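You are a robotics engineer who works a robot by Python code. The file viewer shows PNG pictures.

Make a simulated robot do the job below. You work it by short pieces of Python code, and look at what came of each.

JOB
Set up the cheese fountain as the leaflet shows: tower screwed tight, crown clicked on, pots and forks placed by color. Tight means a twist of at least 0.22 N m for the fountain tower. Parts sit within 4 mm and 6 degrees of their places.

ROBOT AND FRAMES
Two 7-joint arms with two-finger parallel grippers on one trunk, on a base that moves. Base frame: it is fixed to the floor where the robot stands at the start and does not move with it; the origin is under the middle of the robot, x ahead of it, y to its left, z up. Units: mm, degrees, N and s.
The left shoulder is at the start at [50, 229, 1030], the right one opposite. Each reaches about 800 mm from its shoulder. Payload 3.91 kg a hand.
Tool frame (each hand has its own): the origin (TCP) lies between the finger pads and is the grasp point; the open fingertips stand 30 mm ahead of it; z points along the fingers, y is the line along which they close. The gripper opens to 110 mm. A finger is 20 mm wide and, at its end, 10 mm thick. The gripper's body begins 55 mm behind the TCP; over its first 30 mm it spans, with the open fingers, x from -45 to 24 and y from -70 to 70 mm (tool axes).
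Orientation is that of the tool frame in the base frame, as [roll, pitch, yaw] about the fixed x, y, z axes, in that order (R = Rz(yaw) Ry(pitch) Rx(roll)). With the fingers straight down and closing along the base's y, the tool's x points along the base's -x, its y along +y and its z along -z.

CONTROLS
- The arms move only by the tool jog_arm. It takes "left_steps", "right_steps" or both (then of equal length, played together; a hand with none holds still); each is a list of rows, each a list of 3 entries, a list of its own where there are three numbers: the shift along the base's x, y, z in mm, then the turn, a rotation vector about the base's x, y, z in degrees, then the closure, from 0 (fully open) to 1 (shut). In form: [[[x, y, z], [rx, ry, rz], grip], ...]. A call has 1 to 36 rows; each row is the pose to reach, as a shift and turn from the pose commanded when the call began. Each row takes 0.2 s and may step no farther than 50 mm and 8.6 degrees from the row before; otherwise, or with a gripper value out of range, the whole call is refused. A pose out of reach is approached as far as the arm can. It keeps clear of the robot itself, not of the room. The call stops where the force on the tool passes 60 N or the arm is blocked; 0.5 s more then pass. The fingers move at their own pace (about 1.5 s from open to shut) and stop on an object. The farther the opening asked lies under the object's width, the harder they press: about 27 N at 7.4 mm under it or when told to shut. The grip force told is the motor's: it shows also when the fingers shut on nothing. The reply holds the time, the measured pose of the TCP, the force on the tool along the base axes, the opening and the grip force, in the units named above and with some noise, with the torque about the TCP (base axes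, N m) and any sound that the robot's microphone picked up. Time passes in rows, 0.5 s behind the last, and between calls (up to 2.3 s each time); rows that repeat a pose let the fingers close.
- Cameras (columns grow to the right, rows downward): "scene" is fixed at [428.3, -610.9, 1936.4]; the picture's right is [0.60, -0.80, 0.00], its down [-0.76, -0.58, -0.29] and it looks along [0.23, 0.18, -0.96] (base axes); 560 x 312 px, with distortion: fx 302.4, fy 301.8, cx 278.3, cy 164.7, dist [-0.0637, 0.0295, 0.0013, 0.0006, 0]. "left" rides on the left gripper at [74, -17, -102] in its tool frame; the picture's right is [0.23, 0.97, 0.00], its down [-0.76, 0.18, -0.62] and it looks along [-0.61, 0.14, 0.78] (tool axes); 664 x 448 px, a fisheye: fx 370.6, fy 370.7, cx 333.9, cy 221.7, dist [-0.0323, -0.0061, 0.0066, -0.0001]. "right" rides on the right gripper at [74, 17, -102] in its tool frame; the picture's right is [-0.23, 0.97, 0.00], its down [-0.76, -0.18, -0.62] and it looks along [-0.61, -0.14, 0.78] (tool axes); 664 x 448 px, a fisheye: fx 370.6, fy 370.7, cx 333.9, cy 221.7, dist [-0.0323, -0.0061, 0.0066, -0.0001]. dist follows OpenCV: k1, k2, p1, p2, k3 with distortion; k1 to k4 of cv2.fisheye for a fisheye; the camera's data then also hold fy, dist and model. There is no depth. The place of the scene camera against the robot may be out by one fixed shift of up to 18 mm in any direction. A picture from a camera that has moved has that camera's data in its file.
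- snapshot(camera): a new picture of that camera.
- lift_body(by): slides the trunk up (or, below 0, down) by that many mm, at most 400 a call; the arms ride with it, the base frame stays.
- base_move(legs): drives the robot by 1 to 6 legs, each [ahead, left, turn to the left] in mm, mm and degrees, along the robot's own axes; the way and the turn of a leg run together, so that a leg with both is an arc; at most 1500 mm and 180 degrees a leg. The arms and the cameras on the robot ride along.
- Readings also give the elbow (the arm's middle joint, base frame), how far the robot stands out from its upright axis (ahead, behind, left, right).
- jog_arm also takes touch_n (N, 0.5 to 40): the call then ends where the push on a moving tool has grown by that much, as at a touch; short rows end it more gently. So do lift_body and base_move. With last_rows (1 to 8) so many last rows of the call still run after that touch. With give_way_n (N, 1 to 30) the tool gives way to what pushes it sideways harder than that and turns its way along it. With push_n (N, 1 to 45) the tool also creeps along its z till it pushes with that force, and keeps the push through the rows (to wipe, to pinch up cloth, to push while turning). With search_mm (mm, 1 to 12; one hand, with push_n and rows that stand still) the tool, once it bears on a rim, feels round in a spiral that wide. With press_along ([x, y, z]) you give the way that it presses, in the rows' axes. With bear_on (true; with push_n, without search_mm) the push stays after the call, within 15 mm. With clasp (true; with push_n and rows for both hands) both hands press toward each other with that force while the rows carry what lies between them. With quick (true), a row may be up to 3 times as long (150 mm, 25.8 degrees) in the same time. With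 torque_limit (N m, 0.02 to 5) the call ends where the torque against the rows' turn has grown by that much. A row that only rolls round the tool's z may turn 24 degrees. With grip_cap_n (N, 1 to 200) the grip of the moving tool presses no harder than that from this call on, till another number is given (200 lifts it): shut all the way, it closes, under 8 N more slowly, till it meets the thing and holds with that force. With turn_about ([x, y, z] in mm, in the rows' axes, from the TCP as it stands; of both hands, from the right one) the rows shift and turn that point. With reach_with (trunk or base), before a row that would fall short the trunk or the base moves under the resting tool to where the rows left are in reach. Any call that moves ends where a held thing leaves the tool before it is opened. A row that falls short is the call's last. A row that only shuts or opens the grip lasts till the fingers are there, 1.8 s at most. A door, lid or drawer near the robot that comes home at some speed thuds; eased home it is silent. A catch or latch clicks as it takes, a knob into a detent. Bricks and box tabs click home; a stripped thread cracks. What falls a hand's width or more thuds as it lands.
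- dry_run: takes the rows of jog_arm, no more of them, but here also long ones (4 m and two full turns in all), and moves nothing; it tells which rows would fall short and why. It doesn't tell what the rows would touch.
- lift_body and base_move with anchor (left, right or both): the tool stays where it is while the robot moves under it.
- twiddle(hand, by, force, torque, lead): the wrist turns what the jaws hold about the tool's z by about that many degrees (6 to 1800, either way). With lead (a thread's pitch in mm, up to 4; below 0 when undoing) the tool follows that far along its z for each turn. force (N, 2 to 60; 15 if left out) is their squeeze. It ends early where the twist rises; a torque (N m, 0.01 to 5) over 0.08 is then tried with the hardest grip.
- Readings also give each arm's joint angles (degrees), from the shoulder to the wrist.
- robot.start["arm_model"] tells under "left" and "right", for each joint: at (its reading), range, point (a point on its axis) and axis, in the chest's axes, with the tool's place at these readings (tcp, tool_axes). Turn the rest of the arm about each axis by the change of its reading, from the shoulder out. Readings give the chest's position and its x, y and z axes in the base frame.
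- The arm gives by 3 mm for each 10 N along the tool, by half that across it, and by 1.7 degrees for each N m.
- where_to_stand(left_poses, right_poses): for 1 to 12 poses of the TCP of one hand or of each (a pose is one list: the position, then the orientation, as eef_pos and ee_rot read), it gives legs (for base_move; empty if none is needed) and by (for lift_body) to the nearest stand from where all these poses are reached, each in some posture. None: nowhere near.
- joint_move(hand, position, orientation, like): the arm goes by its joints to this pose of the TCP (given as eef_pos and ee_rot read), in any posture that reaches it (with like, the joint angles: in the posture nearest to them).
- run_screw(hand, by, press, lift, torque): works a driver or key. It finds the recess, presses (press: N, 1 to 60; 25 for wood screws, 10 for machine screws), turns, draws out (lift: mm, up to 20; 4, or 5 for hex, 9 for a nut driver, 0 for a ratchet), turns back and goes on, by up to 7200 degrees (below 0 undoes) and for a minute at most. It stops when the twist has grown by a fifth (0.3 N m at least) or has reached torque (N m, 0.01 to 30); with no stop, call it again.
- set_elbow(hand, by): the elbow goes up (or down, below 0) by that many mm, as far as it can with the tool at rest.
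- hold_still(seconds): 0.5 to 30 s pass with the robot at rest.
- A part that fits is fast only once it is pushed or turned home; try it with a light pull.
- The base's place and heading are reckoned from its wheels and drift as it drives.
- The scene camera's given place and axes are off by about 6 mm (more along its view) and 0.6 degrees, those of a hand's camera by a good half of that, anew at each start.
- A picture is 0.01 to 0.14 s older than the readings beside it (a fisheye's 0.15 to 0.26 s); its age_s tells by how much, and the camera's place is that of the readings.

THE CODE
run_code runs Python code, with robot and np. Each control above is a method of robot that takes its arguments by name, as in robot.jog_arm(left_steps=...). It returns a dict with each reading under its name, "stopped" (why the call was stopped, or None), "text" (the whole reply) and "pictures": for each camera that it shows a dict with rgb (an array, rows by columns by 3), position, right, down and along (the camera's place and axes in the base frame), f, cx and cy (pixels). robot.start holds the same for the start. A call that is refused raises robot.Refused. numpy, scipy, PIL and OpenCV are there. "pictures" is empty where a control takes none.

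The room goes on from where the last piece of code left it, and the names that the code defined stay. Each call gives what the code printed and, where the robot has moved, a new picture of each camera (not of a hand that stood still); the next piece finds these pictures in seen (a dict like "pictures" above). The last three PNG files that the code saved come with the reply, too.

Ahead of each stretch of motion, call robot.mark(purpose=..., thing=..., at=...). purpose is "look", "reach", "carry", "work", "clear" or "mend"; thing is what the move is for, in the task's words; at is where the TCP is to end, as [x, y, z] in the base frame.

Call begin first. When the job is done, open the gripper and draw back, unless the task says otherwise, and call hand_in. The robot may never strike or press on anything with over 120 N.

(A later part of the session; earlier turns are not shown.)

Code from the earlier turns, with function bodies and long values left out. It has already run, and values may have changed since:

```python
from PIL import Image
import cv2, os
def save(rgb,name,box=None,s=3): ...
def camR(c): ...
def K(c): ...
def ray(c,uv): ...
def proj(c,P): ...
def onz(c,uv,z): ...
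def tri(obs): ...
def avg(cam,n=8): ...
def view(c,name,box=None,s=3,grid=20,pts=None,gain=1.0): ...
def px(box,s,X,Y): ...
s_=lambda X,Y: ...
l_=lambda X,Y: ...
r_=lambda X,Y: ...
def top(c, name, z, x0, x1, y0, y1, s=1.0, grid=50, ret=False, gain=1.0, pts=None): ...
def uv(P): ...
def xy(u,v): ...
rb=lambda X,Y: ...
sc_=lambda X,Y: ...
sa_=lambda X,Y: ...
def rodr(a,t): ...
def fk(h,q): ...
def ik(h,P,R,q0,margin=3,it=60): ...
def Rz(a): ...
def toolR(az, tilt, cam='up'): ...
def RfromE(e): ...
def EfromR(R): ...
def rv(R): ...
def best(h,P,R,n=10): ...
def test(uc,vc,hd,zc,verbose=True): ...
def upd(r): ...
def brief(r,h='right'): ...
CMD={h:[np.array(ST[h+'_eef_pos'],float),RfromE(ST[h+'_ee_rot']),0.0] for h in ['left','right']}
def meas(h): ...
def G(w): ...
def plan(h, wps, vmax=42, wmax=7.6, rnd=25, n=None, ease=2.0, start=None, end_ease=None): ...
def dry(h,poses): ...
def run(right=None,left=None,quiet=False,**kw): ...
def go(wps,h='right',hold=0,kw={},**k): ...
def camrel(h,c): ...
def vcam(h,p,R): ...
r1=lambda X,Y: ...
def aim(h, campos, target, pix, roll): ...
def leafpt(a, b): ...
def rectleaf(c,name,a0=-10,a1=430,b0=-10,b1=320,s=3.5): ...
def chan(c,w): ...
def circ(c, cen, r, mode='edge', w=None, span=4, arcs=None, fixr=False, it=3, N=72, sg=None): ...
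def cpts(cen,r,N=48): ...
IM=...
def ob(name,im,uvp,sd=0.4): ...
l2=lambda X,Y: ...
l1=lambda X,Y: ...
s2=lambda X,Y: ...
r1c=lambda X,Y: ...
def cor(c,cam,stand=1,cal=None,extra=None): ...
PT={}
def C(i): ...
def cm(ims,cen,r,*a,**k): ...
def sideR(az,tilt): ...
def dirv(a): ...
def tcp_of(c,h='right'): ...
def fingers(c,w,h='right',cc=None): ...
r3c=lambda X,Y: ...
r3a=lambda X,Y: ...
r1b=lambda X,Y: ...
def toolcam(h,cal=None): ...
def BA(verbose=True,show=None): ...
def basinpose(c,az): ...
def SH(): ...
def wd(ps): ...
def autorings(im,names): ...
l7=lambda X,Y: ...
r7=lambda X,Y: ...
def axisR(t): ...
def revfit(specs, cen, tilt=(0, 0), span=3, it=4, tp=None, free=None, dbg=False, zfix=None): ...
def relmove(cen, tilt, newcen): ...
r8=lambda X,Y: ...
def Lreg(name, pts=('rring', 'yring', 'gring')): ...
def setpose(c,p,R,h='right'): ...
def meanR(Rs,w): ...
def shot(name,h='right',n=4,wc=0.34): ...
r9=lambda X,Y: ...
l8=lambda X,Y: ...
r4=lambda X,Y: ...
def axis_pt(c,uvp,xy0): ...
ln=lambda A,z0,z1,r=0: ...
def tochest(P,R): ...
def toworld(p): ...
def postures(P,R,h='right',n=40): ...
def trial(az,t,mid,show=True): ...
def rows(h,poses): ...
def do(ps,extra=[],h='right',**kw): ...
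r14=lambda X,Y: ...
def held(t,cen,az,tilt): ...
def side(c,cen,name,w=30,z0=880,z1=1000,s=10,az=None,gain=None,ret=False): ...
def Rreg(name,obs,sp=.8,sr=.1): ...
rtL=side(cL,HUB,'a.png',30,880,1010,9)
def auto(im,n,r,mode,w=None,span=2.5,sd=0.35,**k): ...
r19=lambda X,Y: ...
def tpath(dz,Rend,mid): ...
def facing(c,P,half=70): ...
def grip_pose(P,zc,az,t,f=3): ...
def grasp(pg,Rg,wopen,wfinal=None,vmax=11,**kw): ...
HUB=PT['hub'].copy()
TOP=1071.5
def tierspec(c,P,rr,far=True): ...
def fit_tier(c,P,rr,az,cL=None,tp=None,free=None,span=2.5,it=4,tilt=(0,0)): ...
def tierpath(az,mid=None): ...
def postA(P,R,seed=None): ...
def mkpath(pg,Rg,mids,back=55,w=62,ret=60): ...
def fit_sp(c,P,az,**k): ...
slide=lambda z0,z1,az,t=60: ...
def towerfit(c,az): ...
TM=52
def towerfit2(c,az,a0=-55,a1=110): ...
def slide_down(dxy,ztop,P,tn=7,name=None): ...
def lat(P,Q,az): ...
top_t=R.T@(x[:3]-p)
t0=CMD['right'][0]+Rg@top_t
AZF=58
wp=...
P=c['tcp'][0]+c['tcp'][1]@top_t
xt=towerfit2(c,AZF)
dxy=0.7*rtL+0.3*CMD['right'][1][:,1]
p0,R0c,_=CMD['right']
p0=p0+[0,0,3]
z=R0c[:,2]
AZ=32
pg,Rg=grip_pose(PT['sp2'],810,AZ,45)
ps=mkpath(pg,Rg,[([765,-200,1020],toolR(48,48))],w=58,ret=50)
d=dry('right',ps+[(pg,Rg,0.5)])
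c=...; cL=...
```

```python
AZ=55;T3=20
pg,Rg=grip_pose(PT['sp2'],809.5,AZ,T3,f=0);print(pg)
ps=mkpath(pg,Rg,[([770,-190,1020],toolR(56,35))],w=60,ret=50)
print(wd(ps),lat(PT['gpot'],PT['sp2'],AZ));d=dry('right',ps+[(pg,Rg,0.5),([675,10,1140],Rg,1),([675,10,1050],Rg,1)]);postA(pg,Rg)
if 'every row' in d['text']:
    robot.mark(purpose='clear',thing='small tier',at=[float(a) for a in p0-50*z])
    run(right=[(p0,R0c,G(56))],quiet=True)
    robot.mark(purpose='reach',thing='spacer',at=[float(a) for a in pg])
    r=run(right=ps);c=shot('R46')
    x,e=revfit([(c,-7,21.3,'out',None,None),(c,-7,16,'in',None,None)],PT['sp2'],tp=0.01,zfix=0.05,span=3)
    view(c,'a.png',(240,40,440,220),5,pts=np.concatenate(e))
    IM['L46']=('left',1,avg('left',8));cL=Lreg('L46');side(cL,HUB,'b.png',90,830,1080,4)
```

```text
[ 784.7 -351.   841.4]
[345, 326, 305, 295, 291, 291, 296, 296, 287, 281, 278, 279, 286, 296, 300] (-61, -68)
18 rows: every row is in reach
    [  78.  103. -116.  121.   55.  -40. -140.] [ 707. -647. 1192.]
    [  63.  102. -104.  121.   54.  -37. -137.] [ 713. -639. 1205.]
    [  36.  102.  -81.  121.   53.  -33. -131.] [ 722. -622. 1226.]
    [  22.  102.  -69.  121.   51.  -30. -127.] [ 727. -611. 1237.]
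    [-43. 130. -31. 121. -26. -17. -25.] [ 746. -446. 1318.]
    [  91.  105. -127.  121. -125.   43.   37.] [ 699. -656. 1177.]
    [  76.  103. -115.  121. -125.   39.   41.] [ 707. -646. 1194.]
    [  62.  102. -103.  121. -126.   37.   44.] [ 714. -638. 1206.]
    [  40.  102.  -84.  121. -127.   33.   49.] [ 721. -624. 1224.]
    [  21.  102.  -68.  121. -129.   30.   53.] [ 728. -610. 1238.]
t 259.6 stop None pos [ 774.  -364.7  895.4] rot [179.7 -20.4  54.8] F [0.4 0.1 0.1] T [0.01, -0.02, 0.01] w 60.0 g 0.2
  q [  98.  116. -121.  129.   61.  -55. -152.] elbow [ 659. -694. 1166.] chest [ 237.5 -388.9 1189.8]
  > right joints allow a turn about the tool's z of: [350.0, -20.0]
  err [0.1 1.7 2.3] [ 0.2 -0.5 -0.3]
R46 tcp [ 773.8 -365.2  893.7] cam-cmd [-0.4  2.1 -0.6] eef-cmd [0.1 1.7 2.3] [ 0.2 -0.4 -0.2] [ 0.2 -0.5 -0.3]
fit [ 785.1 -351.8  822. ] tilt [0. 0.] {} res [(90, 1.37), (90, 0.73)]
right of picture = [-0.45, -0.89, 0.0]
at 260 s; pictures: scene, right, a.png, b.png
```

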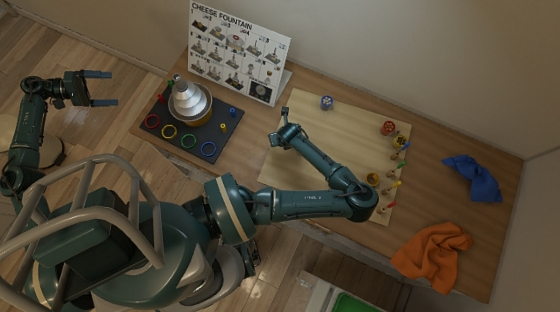

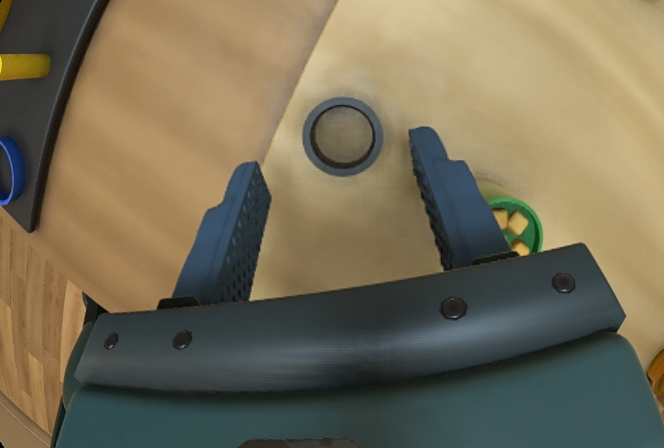

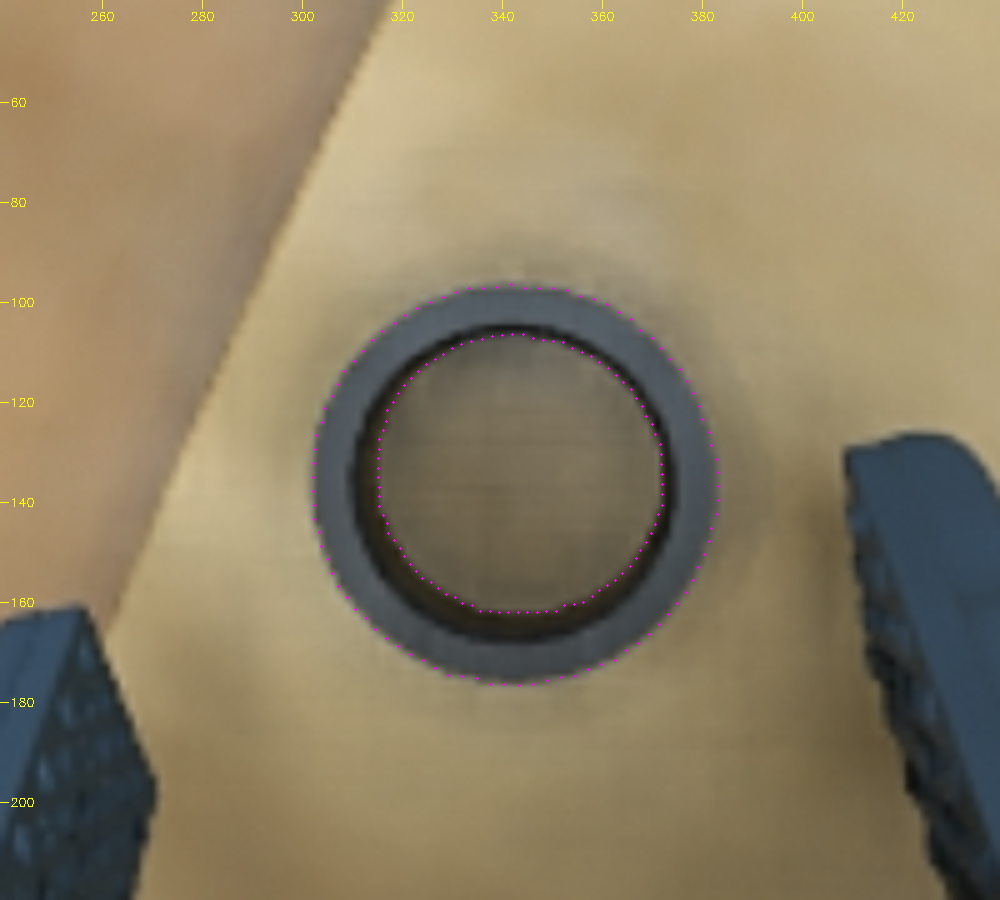

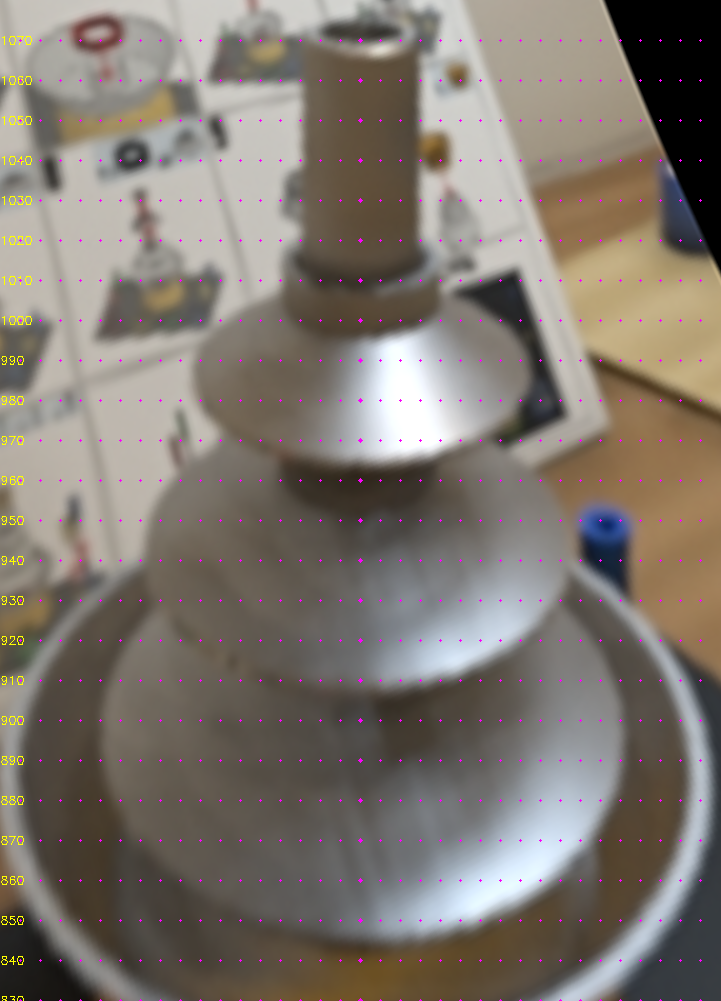

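```python
SP=np.array([785.1,-351.8,822])
pg,Rg=grip_pose(SP,809.3,AZ,T3,f=-6);pg+=[0,-0.9,-0.3]
r=grasp(pg,Rg,55);c=shot('R47')
x,e=revfit([(c,-0.7,21.3,'out',None,[(AZ-60,AZ+60),(AZ+125,AZ+235)]),(c,-13.5,16.2,'in',None,[(AZ+125,AZ+235)]),(c,-0.5,16.2,'in',None,[(AZ-40,AZ+40)])],SP,tp=0.01,span=2)
p,R=c['tcp'];top_t=R.T@(x[:3]-p);print(top_t,x[:3])
assert 39.5<r['right_width']<42.5
t0=CMD['right'][0]+Rg@top_t;AZF=62
wp=[held(top_t,t0+[0,5,70],AZ,T3),held(top_t,[775,-215,1010],58,T3),held(top_t,[720,-70,1110],AZF,T3),held(top_t,[HUB[0],HUB[1],1110],AZF,T3),held(top_t,[HUB[0],HUB[1],TOP+14+8],AZF,T3)]
ps=plan('right',wp,vmax=38,rnd=16,ease=3);print(wd(ps))
robot.mark(purpose='carry',thing='spacer',at=[float(a) for a in held(top_t,[HUB[0],HUB[1],1030],AZF,T3)[0]])
r=do(ps,slide(1080,1025,AZF,T3));c=shot('R48')
IM['L48']=('left',1,avg('left',8));cL=Lreg('L48');side(cL,HUB,'b.png',45,1040,1120,9)
P=c['tcp'][0]+c['tcp'][1]@top_t
xt=revfit([(c,0,11.1,'out',None,[(AZF+90,AZF+270)])],[HUB[0],HUB[1],TOP],tp=0.01,zfix=0.01,span=1.8)[0][:3];print('held',P,'offset',xt[:2]-P[:2],'vs hub',HUB[:2]-P[:2],'along rtL',(xt-P)@rtL)
view(c,'a.png',(260,100,420,250),6,pts=np.r_[proj(c,cpts(xt-[0,0,1],14.7)),proj(c,cpts(xt,11.1)),proj(c,cpts(P-[0,0,13.5],16.2))])
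```

```text
12 rows: every row is in reach
t 262.5 stop None pos [ 780.  -359.6  842.5] rot [179.8 -20.3  54.8] F [ 1.2 -1.1  0.7] T [0.04, 0.02, 0.01] w 40.7 g 26.7
  q [  86.  106. -124.  122.   54.  -41. -141.] elbow [ 696. -660. 1187.] chest [ 237.3 -390.  1191.1]
  > right joints allow a turn about the tool's z of: [330.0, -30.0]
  err [-0.8 -0.8  1.6] [ 0.1 -0.3 -0.3]
R47 tcp [ 780.5 -359.3  841.7] cam-cmd [-0.1 -0.7  0.8] eef-cmd [-0.8 -0.8  1.6] [ 0.1 -0.3 -0.3] [ 0.1 -0.3 -0.3]
fit [ 786.  -352.1  822.9] tilt [ 0. -0.] {} res [(57, 0.32), (28, 0.33), (20, 0.5)]
[ 2.   0.3 20.8] [ 786.  -352.1  822.9]
[329, 320, 308, 300, 299, 302, 309, 320, 331, 343, 358, 376, 396, 414, 432, 446, 449, 449]
23 rows: every row is in reach
t 266.5 stop None pos [ 671.3    2.3 1113.1] rot [179.7 -20.3  62.1] F [-0.4  0.7 -0.4] T [-0.03, 0.01, -0.02] w 40.7 g 26.8
  q [ 103.   41.  -89.   93.   84.  -86. -128.] elbow [ 744. -332. 1241.] chest [ 238.4 -389.8 1188. ]
  > right joints allow a turn about the tool's z of: [300.0, -40.0]
  err [ 0.3 -0.4  0.7] [ 0.1 -0.4 -0. ]
R48 tcp [ 671.4    2.7 1112.8] cam-cmd [0.9 0.4 0.7] eef-cmd [ 0.3 -0.4  0.7] [ 0.1 -0.4 -0.2] [ 0.1 -0.4 -0. ]
right of picture = [-0.45, -0.89, 0.0]
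fit [ 673.2   11.5 1071.5] tilt [-0. -0.] {} res [(36, 0.55)]
held [ 676.    10.5 1094. ] offset [-2.8  1. ] vs hub [-0.5 -0. ] along rtL 0.38005376644627076
at 267 s; pictures: scene, right, b.png, a.png
```

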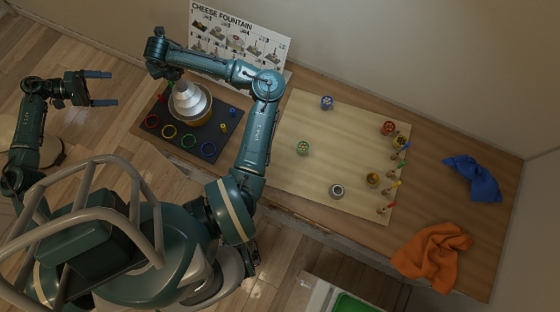

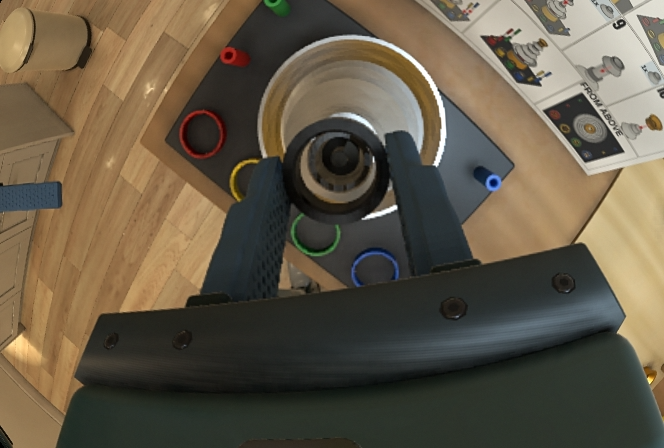

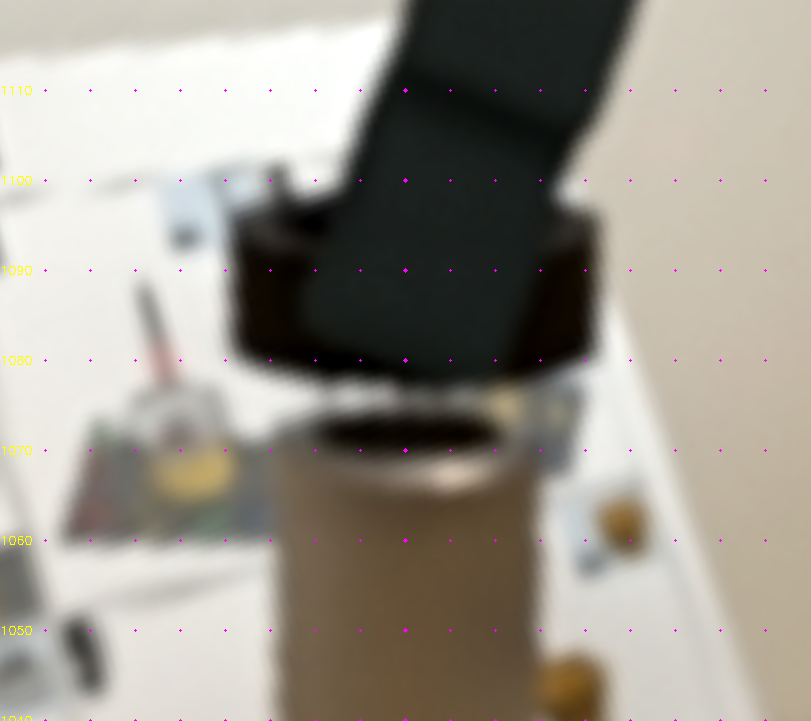

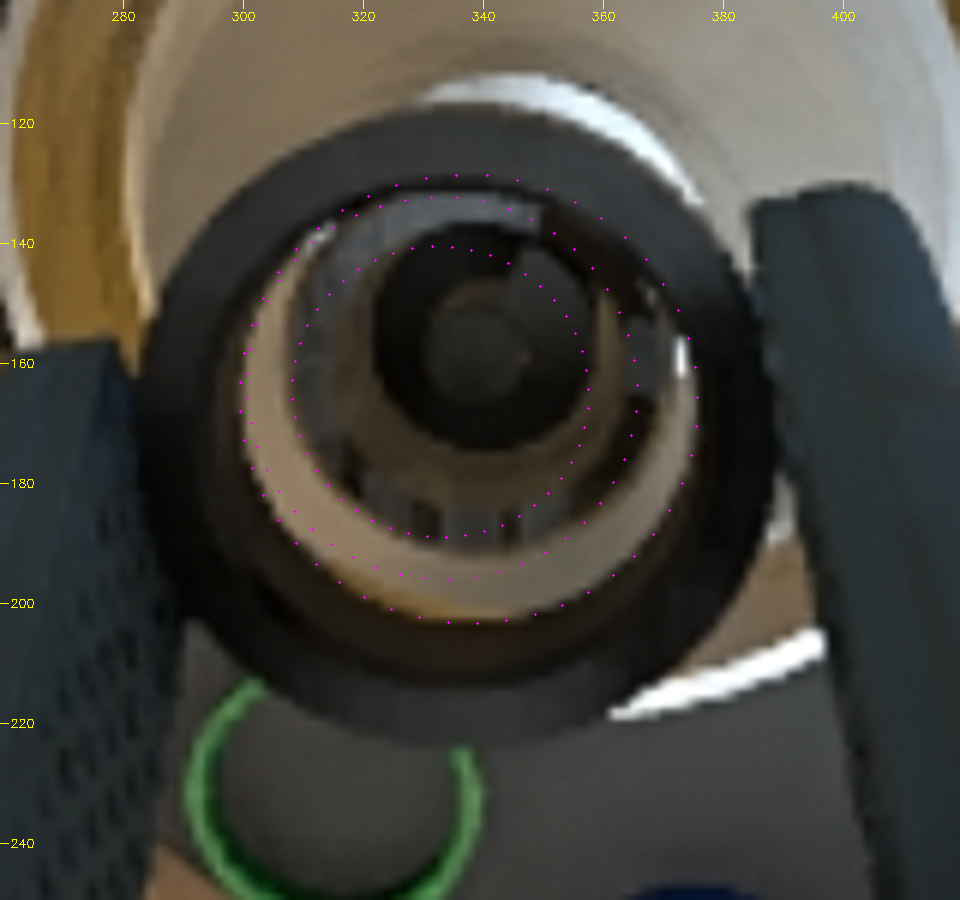

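```python
xt=revfit([(c,-1,14.7,'out',None,[(AZF+70,AZF+290)])],[HUB[0],HUB[1],TOP],tp=0.01,zfix=0.01,span=1.5)[0][:3];print('offset',xt[:2]-P[:2],'along rtL',(xt-P)@rtL)
dxy=np.r_[(xt-P)[:2],0];dxy+=rtL*(-0.8-dxy@rtL)*0.5;print(dxy)
c=slide_down(dxy,1030.3,P,name='49')
```

```text
fit [ 676.7   11.2 1071.5] tilt [-0.  0.] {} res [(50, 0.3)]
offset [0.7 0.7] along rtL -0.9930748084621577
[0.7 0.7 0. ]
13 rows: every row is in reach
t 269.8 stop None pos [ 671.5    2.7 1049. ] rot [179.8 -20.5  62. ] F [ 1.3 -0.5  3.7] T [0.07, -0.08, -0.02] w 40.7 g 26.6
  q [  96.   43.  -92.   96.   78.  -80. -126.] elbow [ 751. -334. 1215.] chest [ 237.4 -389.8 1189.8]
  > right joints allow a turn about the tool's z of: [300.0, -40.0]
  err [-0.2 -0.6  3.3] [ 0.4 -0.4 -0.1]
R49 tcp [ 671.8    2.7 1048.9] cam-cmd [ 0.4 -0.7  3.2] eef-cmd [-0.2 -0.6  3.3] [ 0.3 -0.3 -0.2] [ 0.4 -0.4 -0.1]
top [ 676.4   10.5 1030.1]
right of picture = [-0.45, -0.89, 0.0]
at 270 s; pictures: scene, right, b.png
```

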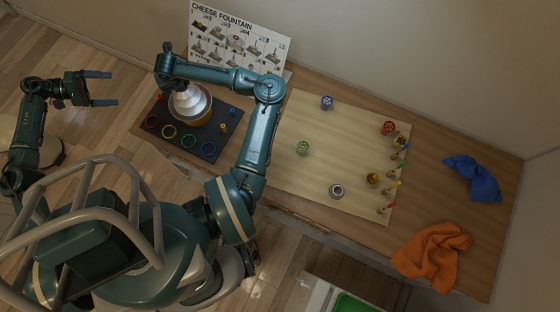

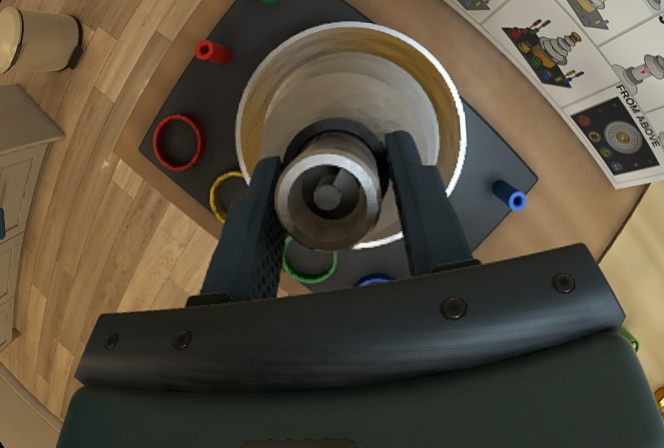

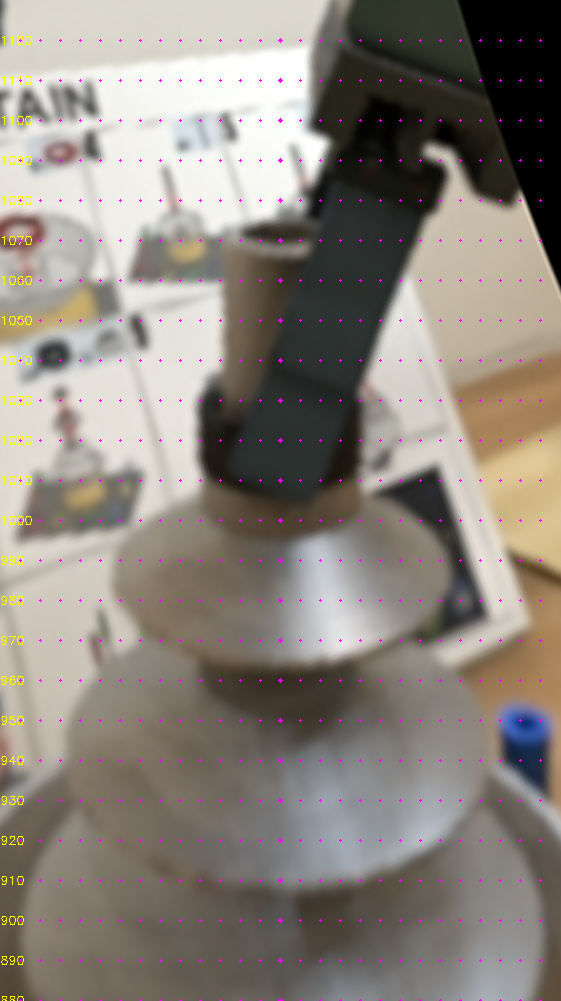

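```python
import inspect
import os,glob
print(sorted(glob.glob('*.png')),os.getcwd())
IM['S50']=('scene',0,avg('scene',8))
print(IM['S17'][:2])
a=IM['S50'][2]['rgb']
Image.fromarray(np.clip(cv2.resize(a.astype(np.float32),None,fx=3,fy=3,interpolation=cv2.INTER_CUBIC),0,255).astype(np.uint8)).save('s.png')
```

```text
['a.png', 'b.png', 'c.png'] /workdir/runs/start0
('scene', 1)
at 270 s; pictures: s.png
```

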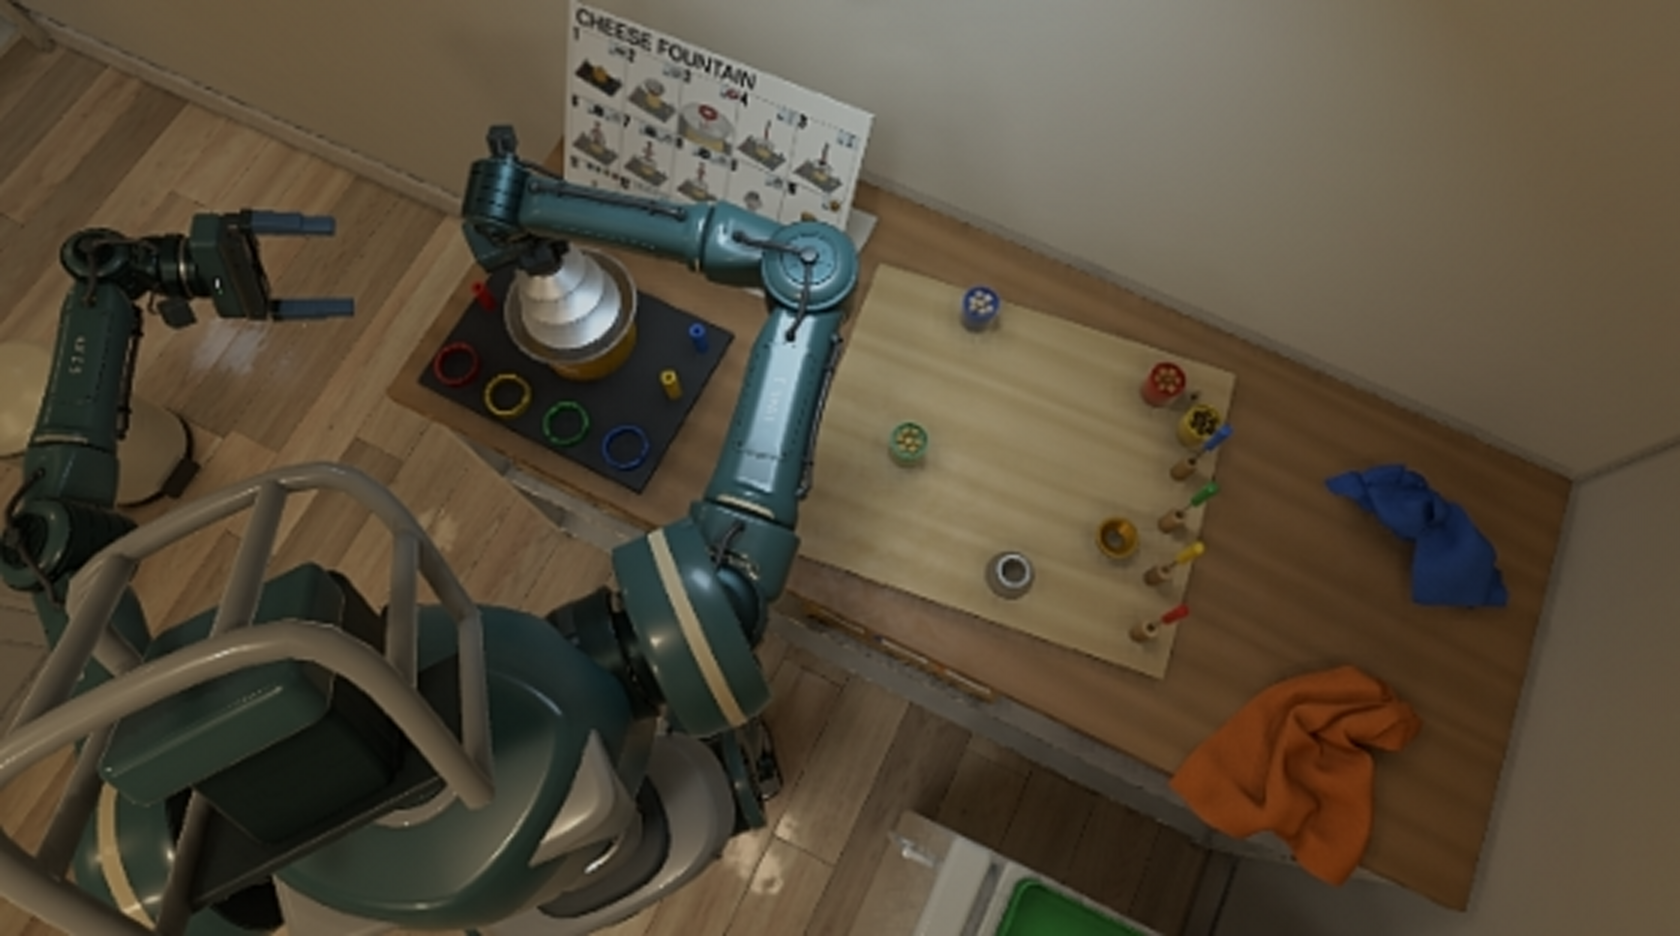

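```python
for n in IM:
    if n[0]!='R': continue
    try: c=C(n)
    except Exception as e: continue
    o=[]
    for nm,P in (('cap',[752,-641,836]),('crown',[866,-720,836])):
        u=proj(c,P);d=np.array(P)-c['position']
        if 10<u[0]<654 and 10<u[1]<438 and d@c['along']>0: o.append((nm,u.round().tolist(),int(np.linalg.norm(d))))
    if o: print(n,c['position'].round(),o)
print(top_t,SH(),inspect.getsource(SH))
```

```text
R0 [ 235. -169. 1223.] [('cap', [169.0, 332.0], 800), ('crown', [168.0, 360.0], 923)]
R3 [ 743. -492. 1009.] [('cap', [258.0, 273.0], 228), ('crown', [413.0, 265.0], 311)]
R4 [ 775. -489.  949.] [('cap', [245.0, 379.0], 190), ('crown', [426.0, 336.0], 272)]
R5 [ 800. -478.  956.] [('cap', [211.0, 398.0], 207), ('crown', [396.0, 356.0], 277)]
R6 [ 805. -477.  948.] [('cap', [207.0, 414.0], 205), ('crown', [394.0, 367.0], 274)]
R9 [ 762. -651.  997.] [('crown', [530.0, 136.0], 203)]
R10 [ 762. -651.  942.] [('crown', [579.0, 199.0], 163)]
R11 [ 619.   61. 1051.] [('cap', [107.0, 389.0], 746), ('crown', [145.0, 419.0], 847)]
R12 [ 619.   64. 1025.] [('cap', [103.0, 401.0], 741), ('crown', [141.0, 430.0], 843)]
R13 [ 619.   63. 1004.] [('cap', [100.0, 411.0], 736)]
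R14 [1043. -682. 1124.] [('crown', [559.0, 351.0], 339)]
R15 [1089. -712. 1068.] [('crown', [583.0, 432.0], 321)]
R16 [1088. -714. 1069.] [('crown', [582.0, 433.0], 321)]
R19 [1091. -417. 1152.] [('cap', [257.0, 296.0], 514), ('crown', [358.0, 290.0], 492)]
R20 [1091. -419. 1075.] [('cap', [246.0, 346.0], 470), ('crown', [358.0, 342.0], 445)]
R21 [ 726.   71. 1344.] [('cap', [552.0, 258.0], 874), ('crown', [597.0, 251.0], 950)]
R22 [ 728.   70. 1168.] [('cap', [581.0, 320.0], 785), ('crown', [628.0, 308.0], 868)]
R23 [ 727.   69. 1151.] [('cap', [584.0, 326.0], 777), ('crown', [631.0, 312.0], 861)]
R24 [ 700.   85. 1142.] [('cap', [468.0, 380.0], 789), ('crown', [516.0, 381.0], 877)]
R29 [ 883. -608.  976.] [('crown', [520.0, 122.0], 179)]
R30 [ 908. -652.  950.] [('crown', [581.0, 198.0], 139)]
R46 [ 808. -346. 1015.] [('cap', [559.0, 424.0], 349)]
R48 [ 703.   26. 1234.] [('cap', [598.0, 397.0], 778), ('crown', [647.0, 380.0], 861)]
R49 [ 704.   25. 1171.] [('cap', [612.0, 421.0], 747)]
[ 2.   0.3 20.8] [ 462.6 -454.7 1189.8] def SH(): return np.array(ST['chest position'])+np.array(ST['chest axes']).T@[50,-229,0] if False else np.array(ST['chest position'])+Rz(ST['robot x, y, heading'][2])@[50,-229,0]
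at 270 s; pictures: none, as the robot has not moved
```

```python
def crop(n,P,half,s):
    c=C(n);u=proj(c,P);x0=int(max(0,u[0]-half));y0=int(max(0,u[1]-half))
    a=np.zeros((2*half,2*half,3),np.uint8);b=c['rgb'][y0:y0+2*half,x0:x0+2*half];a[:b.shape[0],:b.shape[1]]=b
    a=cv2.resize(a,None,fx=s,fy=s,interpolation=cv2.INTER_CUBIC);cv2.putText(a,n,(5,15),0,0.5,(255,255,0),1);return a
cap=np.array([752,-641,836.]);cr=np.array([866,-720,830.])
Image.fromarray(np.vstack([np.hstack([crop('R3',cap-[0,0,12],80,3),crop('R4',cap-[0,0,12],80,3),crop('R4',cr,60,4)]),np.hstack([crop('R10',cr,80,3),crop('R29',cr,80,3),crop('R30',cr,80,3)])])).save('a.png')
o=cm(['R3','R4','R5','R6'],cap,20.3,'edge',span=4)
```

```text
R3 [ 754.  -642.7  836. ] r 20.00 res 0.87 n 63
   R4 [ 751.5 -641.9  836. ] r 19.64 res 1.43 n 65
   R5 [ 752.  -641.6  836. ] r 21.02 res 1.00 n 62
   R6 [ 751.8 -641.7  836. ] r 21.26 res 1.17 n 66
   tri [ 752.7 -639.8  837.8]
at 270 s; pictures: a.png
```

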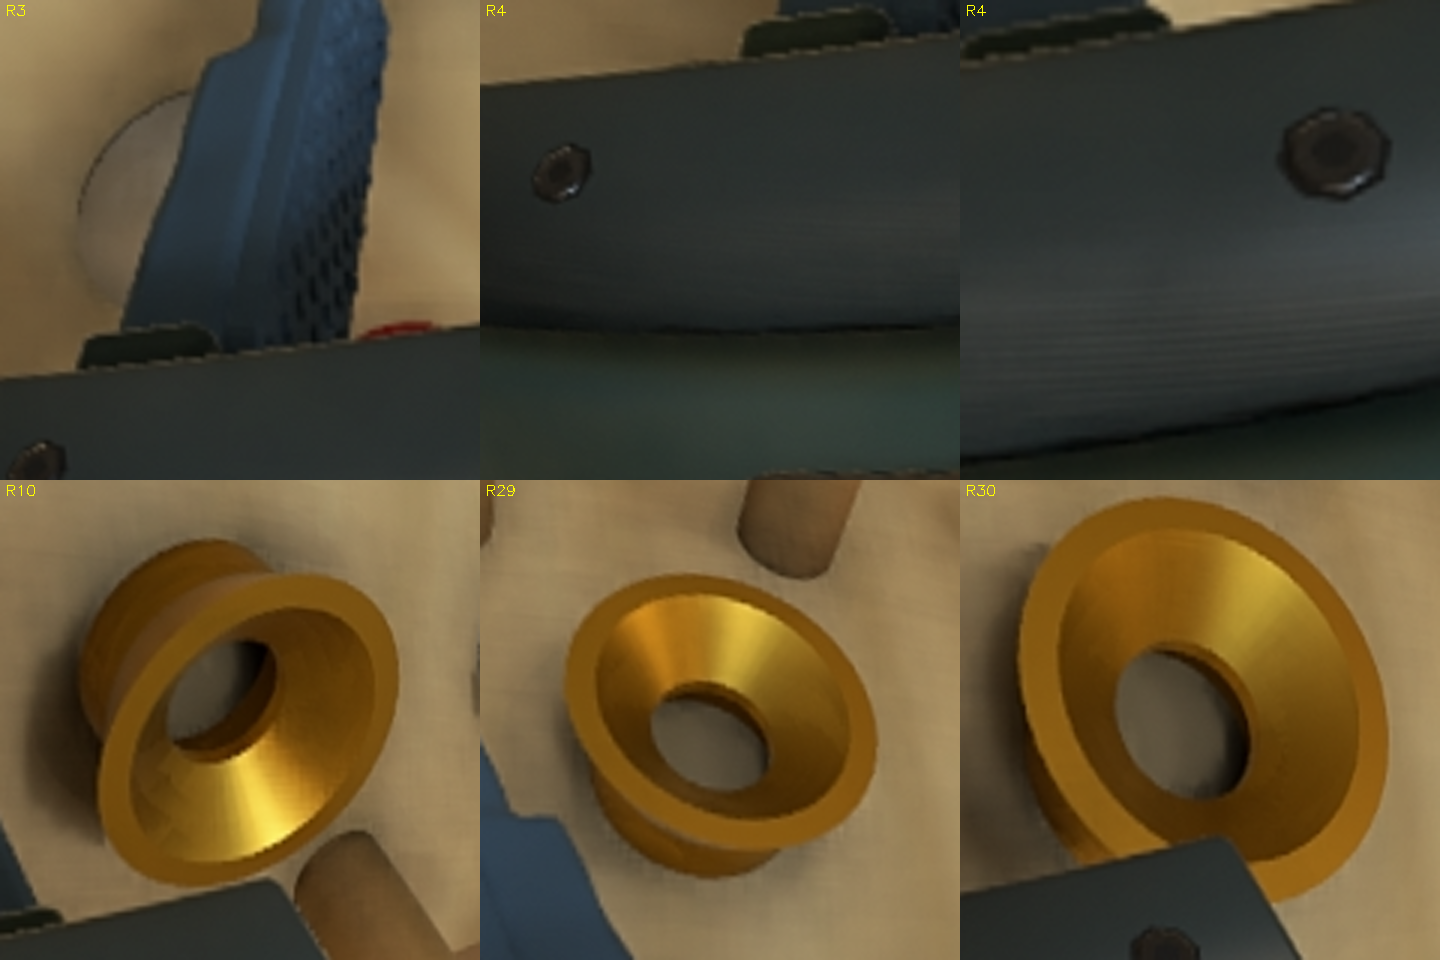

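```python
PT['cap']=np.array([752,-641.5,836.2])
p0,R0c,_=CMD['right'];p0=p0+[0,0,2.7];z=R0c[:,2]
azc=-5
pg,Rg=grip_pose(PT['cap'],826.3,azc,20,f=-4)
ps=mkpath(pg,Rg,[(np.array([680,-200,1105.]),toolR(42,20)),(np.array([705,-480,1020.]),toolR(12,20))],back=55,w=62,ret=78)
print(len(ps),wd(ps));print([p.round().tolist() for p,_,_ in ps[:9]])
d=dry('right',ps+[(pg,Rg,G(62))])
if 'every row' in d['text']:
    robot.mark(purpose='clear',thing='third spacer',at=(p0-78*z).tolist())
    run(right=[(p0,R0c,1.0),(p0,R0c,G(56))],quiet=True)
    robot.mark(purpose='reach',thing='top tier (cap)',at=pg.tolist())
    r=do(ps);c=shot('R50')
    view(c,'a.png',s=2,pts=proj(c,np.r_[cpts(PT['cap'],20.3),cpts(PT['cap']-[0,0,26],30)]))
    IM['L50']=('left',1,avg('left',8));cL=Lreg('L50');side(cL,HUB,'b.png',70,880,1130,4)
```

```text
21 [438, 432, 423, 396, 363, 331, 300, 271, 244, 219, 199, 185, 178, 178, 187, 201, 222, 246, 270, 283, 287]
[[670.0, 1.0, 1056.0], [666.0, -7.0, 1080.0], [661.0, -22.0, 1112.0], [663.0, -56.0, 1118.0], [668.0, -97.0, 1115.0], [673.0, -138.0, 1111.0], [678.0, -179.0, 1107.0], [682.0, -219.0, 1099.0], [685.0, -259.0, 1087.0]]
22 rows: right hand would fall short: row 10, 11, 12, 13, 14, 15, 16, 17, 18, 19, 20, 21, 22 (row 10: joint 4 at its end (1 is at the shoulder); short by 12.0 mm and 1.0 degrees; another posture of the arm reaches the last pose; with reach_with the robot looks for a place from which the rows are in reach)
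at 270 s; pictures: scene
```

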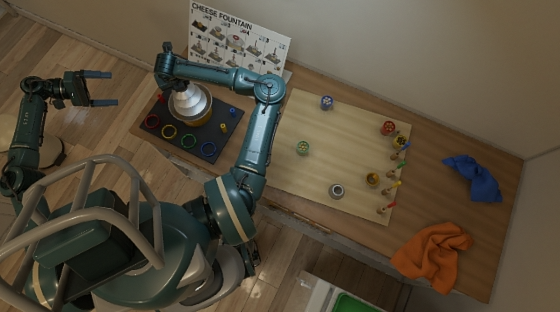

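```python
ps=mkpath(pg,Rg,[(np.array([745,-190,1095.]),toolR(42,20)),(np.array([785,-450,985.]),toolR(12,20))],back=55,w=62,ret=78)
print(len(ps),wd(ps));print([p.round().tolist() for p,_,_ in ps[:9]])
d=dry('right',ps+[(pg,Rg,G(62))])
if 'every row' in d['text']:
    robot.mark(purpose='clear',thing='third spacer',at=(p0-78*z).tolist())
    run(right=[(p0,R0c,1.0),(p0,R0c,G(56))],quiet=True)
    robot.mark(purpose='reach',thing='top tier (cap)',at=pg.tolist())
    r=do(ps);c=shot('R50')
    view(c,'a.png',s=2,pts=proj(c,np.r_[cpts(PT['cap'],20.3),cpts(PT['cap']-[0,0,26],30)]))
    IM['L50']=('left',1,avg('left',8));cL=Lreg('L50');side(cL,HUB,'b.png',70,880,1130,4)
```

```text
22 [438, 432, 424, 405, 382, 362, 344, 328, 306, 287, 272, 261, 255, 255, 256, 250, 247, 250, 258, 272, 283, 287]
[[670.0, 1.0, 1056.0], [666.0, -7.0, 1079.0], [663.0, -21.0, 1111.0], [675.0, -51.0, 1117.0], [693.0, -87.0, 1111.0], [711.0, -123.0, 1106.0], [729.0, -159.0, 1100.0], [744.0, -195.0, 1092.0], [752.0, -232.0, 1077.0]]
23 rows: every row is in reach
22 rows: every row is in reach
t 276.6 stop None pos [ 729.  -638.1  912.5] rot [-179.9  -20.2   -5.1] F [-0.3 -0.5  0. ] T [0.01, -0.03, 0.0] w 62.3 g 0.2
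  q [  32.  140. -114.  132.    3.  -14.  -47.] elbow [ 590. -669. 1381.] chest [ 236.6 -388.9 1191.6]
  > right joints allow a turn about the tool's z of: [270.0, -220.0]
  err [1.1 1.3 2.6] [ 0.1 -0.2 -0.1]
R50 tcp [ 728.6 -638.6  911. ] cam-cmd [0.9 1.  0.6] eef-cmd [1.1 1.3 2.6] [ 0.1 -0.1 -0.1] [ 0.1 -0.2 -0.1]
right of picture = [-0.45, -0.89, 0.0]
at 277 s; pictures: scene, right, a.png, b.png
```

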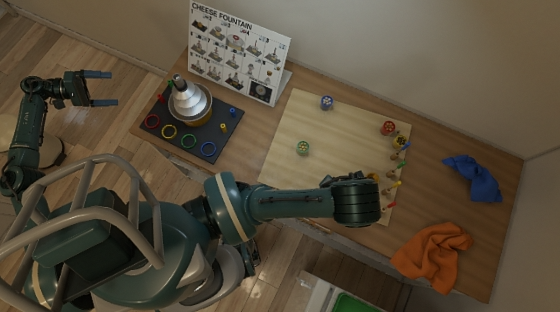

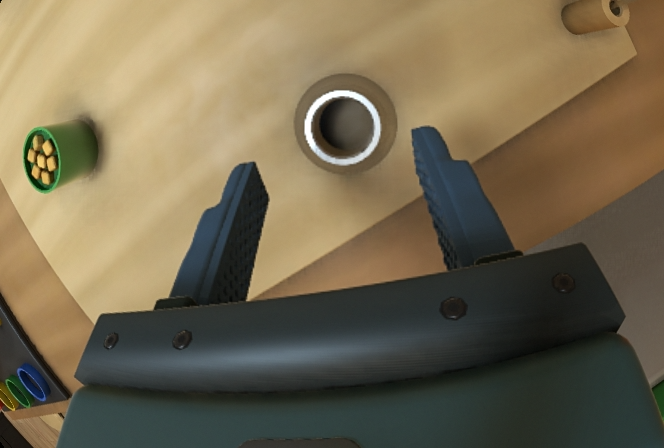

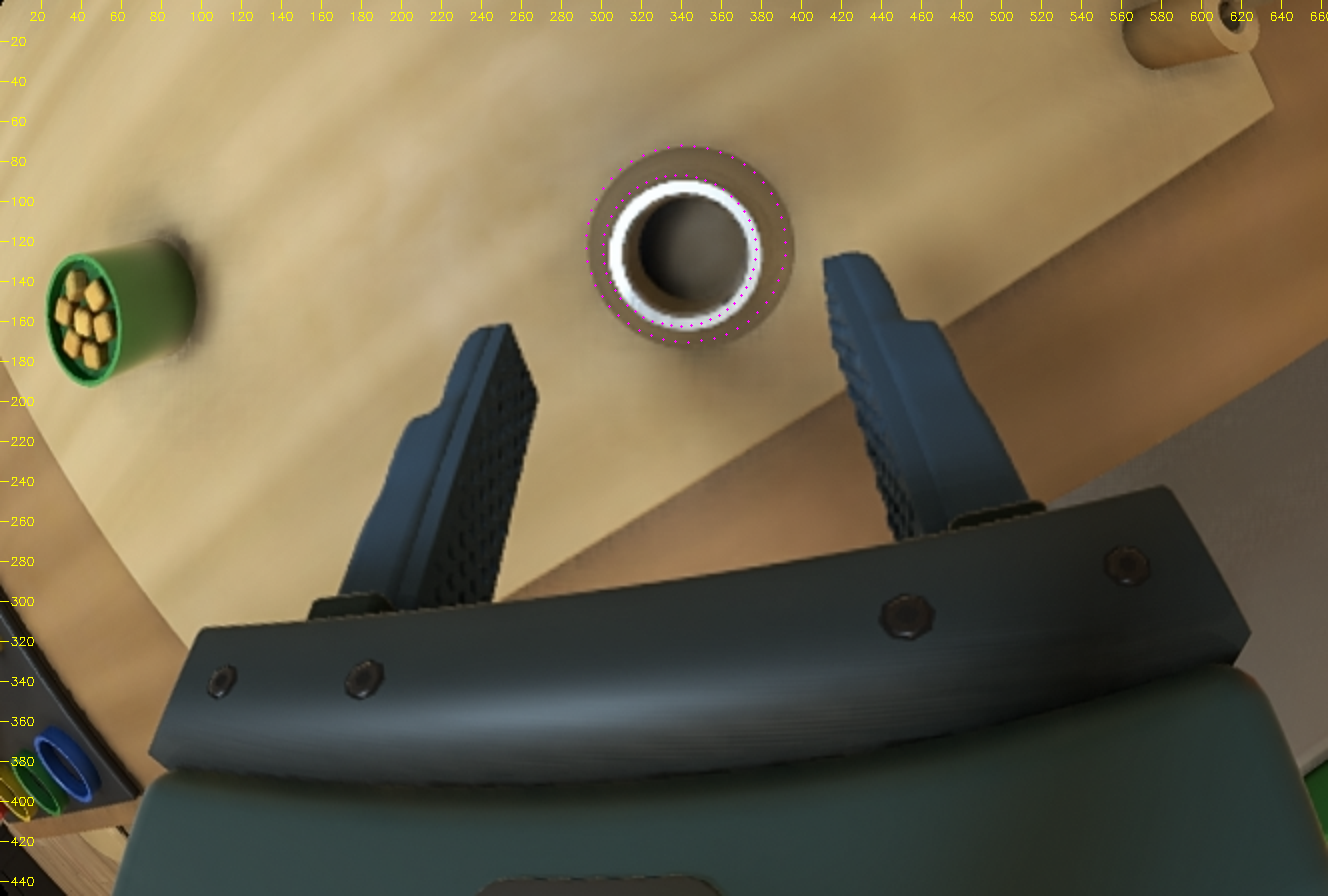

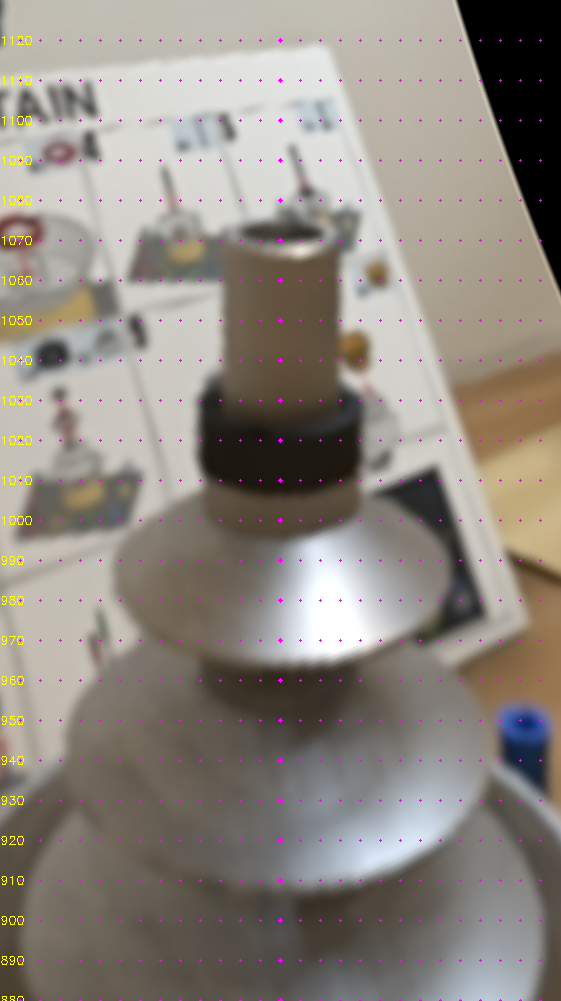

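```python
def fit_cap(c,P,**k):
    sp=[(c,0,20.3,'in',None,None),(c,0,16.8,'out',None,None),(c,-26,30.5,'edge',None,None)]
    return revfit(sp,P,span=2.5,it=5,**k)
x,e=fit_cap(c,PT['cap'],tp=0.01,zfix=0.01,free={'r':[(2,'r')],'ro':[(0,'r')],'ri':[(1,'r')]})
x2,e=fit_cap(c,x[:3],tp=0.01,free={'r':[(2,'r')]})
view(c,'a.png',(270,50,420,200),6,pts=np.vstack(e))
```

```text
fit [ 750.1 -642.8  836.2] tilt [-0.  0.] {'r': np.float64(0.59), 'ro': np.float64(-0.11), 'ri': np.float64(0.02)} res [(90, 0.18), (90, 0.18), (90, 0.18)]
fit [ 750.1 -642.7  835.7] tilt [-0.  0.] {'r': np.float64(0.66)} res [(90, 0.19), (90, 0.21), (90, 0.18)]
at 277 s; pictures: a.png
```

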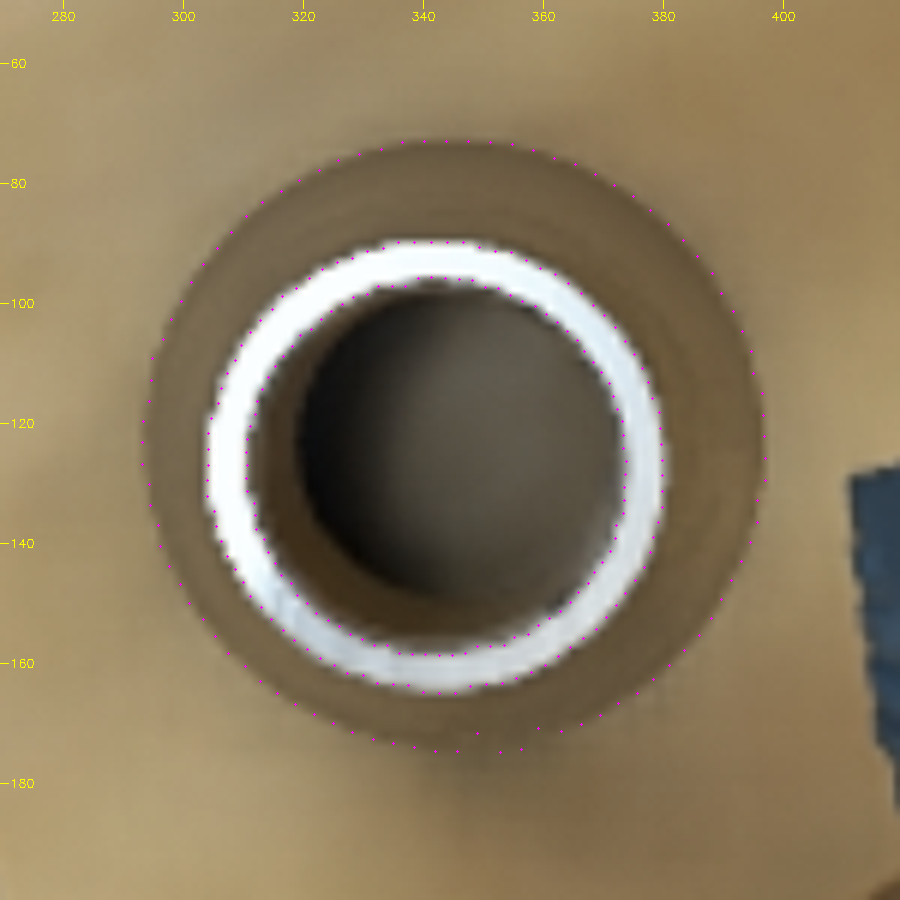

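```python
PT['cap']=np.array([750.1,-642.8,836.2])
pg,Rg=grip_pose(PT['cap'],826.3,azc,20,f=-5);pg=pg-[0.6,0.7,0.8]
robot.mark(purpose='reach',thing='top tier (cap)',at=pg.tolist())
r=grasp(pg,Rg,58);c=shot('R51',wc=0)
view(c,'a.png',(200,80,480,300),4,pts=proj(c,np.r_[cpts(PT['cap'],20.3),cpts(PT['cap']-[0,0,26],31.1)]))
def fit_cap(c,P,az,**k):
    sp=[(c,0,20.2,'in',None,[(az-65,az+65),(az+115,az+245)]),(c,0,16.8,'out',None,None),(c,-26,31.1,'edge',None,[(az-40,az+40),(az+150,az+210)])]
    return revfit(sp,P,span=2.5,it=5,**k)
x,e=fit_cap(c,PT['cap'],azc)
```

```text
12 rows: every row is in reach
t 279.5 stop None pos [ 743.8 -642.1  858.6] rot [-179.9  -20.2   -5.1] F [ 0.4  0.6 -0.1] T [-0.02, 0.03, 0.0] w 38.8 g 27.0
  q [  41.  131. -121.  124.    2.  -18.  -47.] elbow [ 619. -686. 1328.] chest [ 237.4 -389.9 1191.2]
  > right joints allow a turn about the tool's z of: [280.0, -220.0]
  err [0.7 0.8 1.2] [ 0.1 -0.2 -0.1]
R51 tcp [ 743.3 -641.9  858.5] cam-cmd [-0.4  1.3  1. ] eef-cmd [0.7 0.8 1.2] [ 0.1 -0.1 -0.1] [ 0.1 -0.2 -0.1]
fit [ 750.4 -642.9  837.6] tilt [0.  0.2] {} res [(61, 0.3), (90, 0.51), (32, 0.19)]
at 280 s; pictures: scene, right, a.png
```

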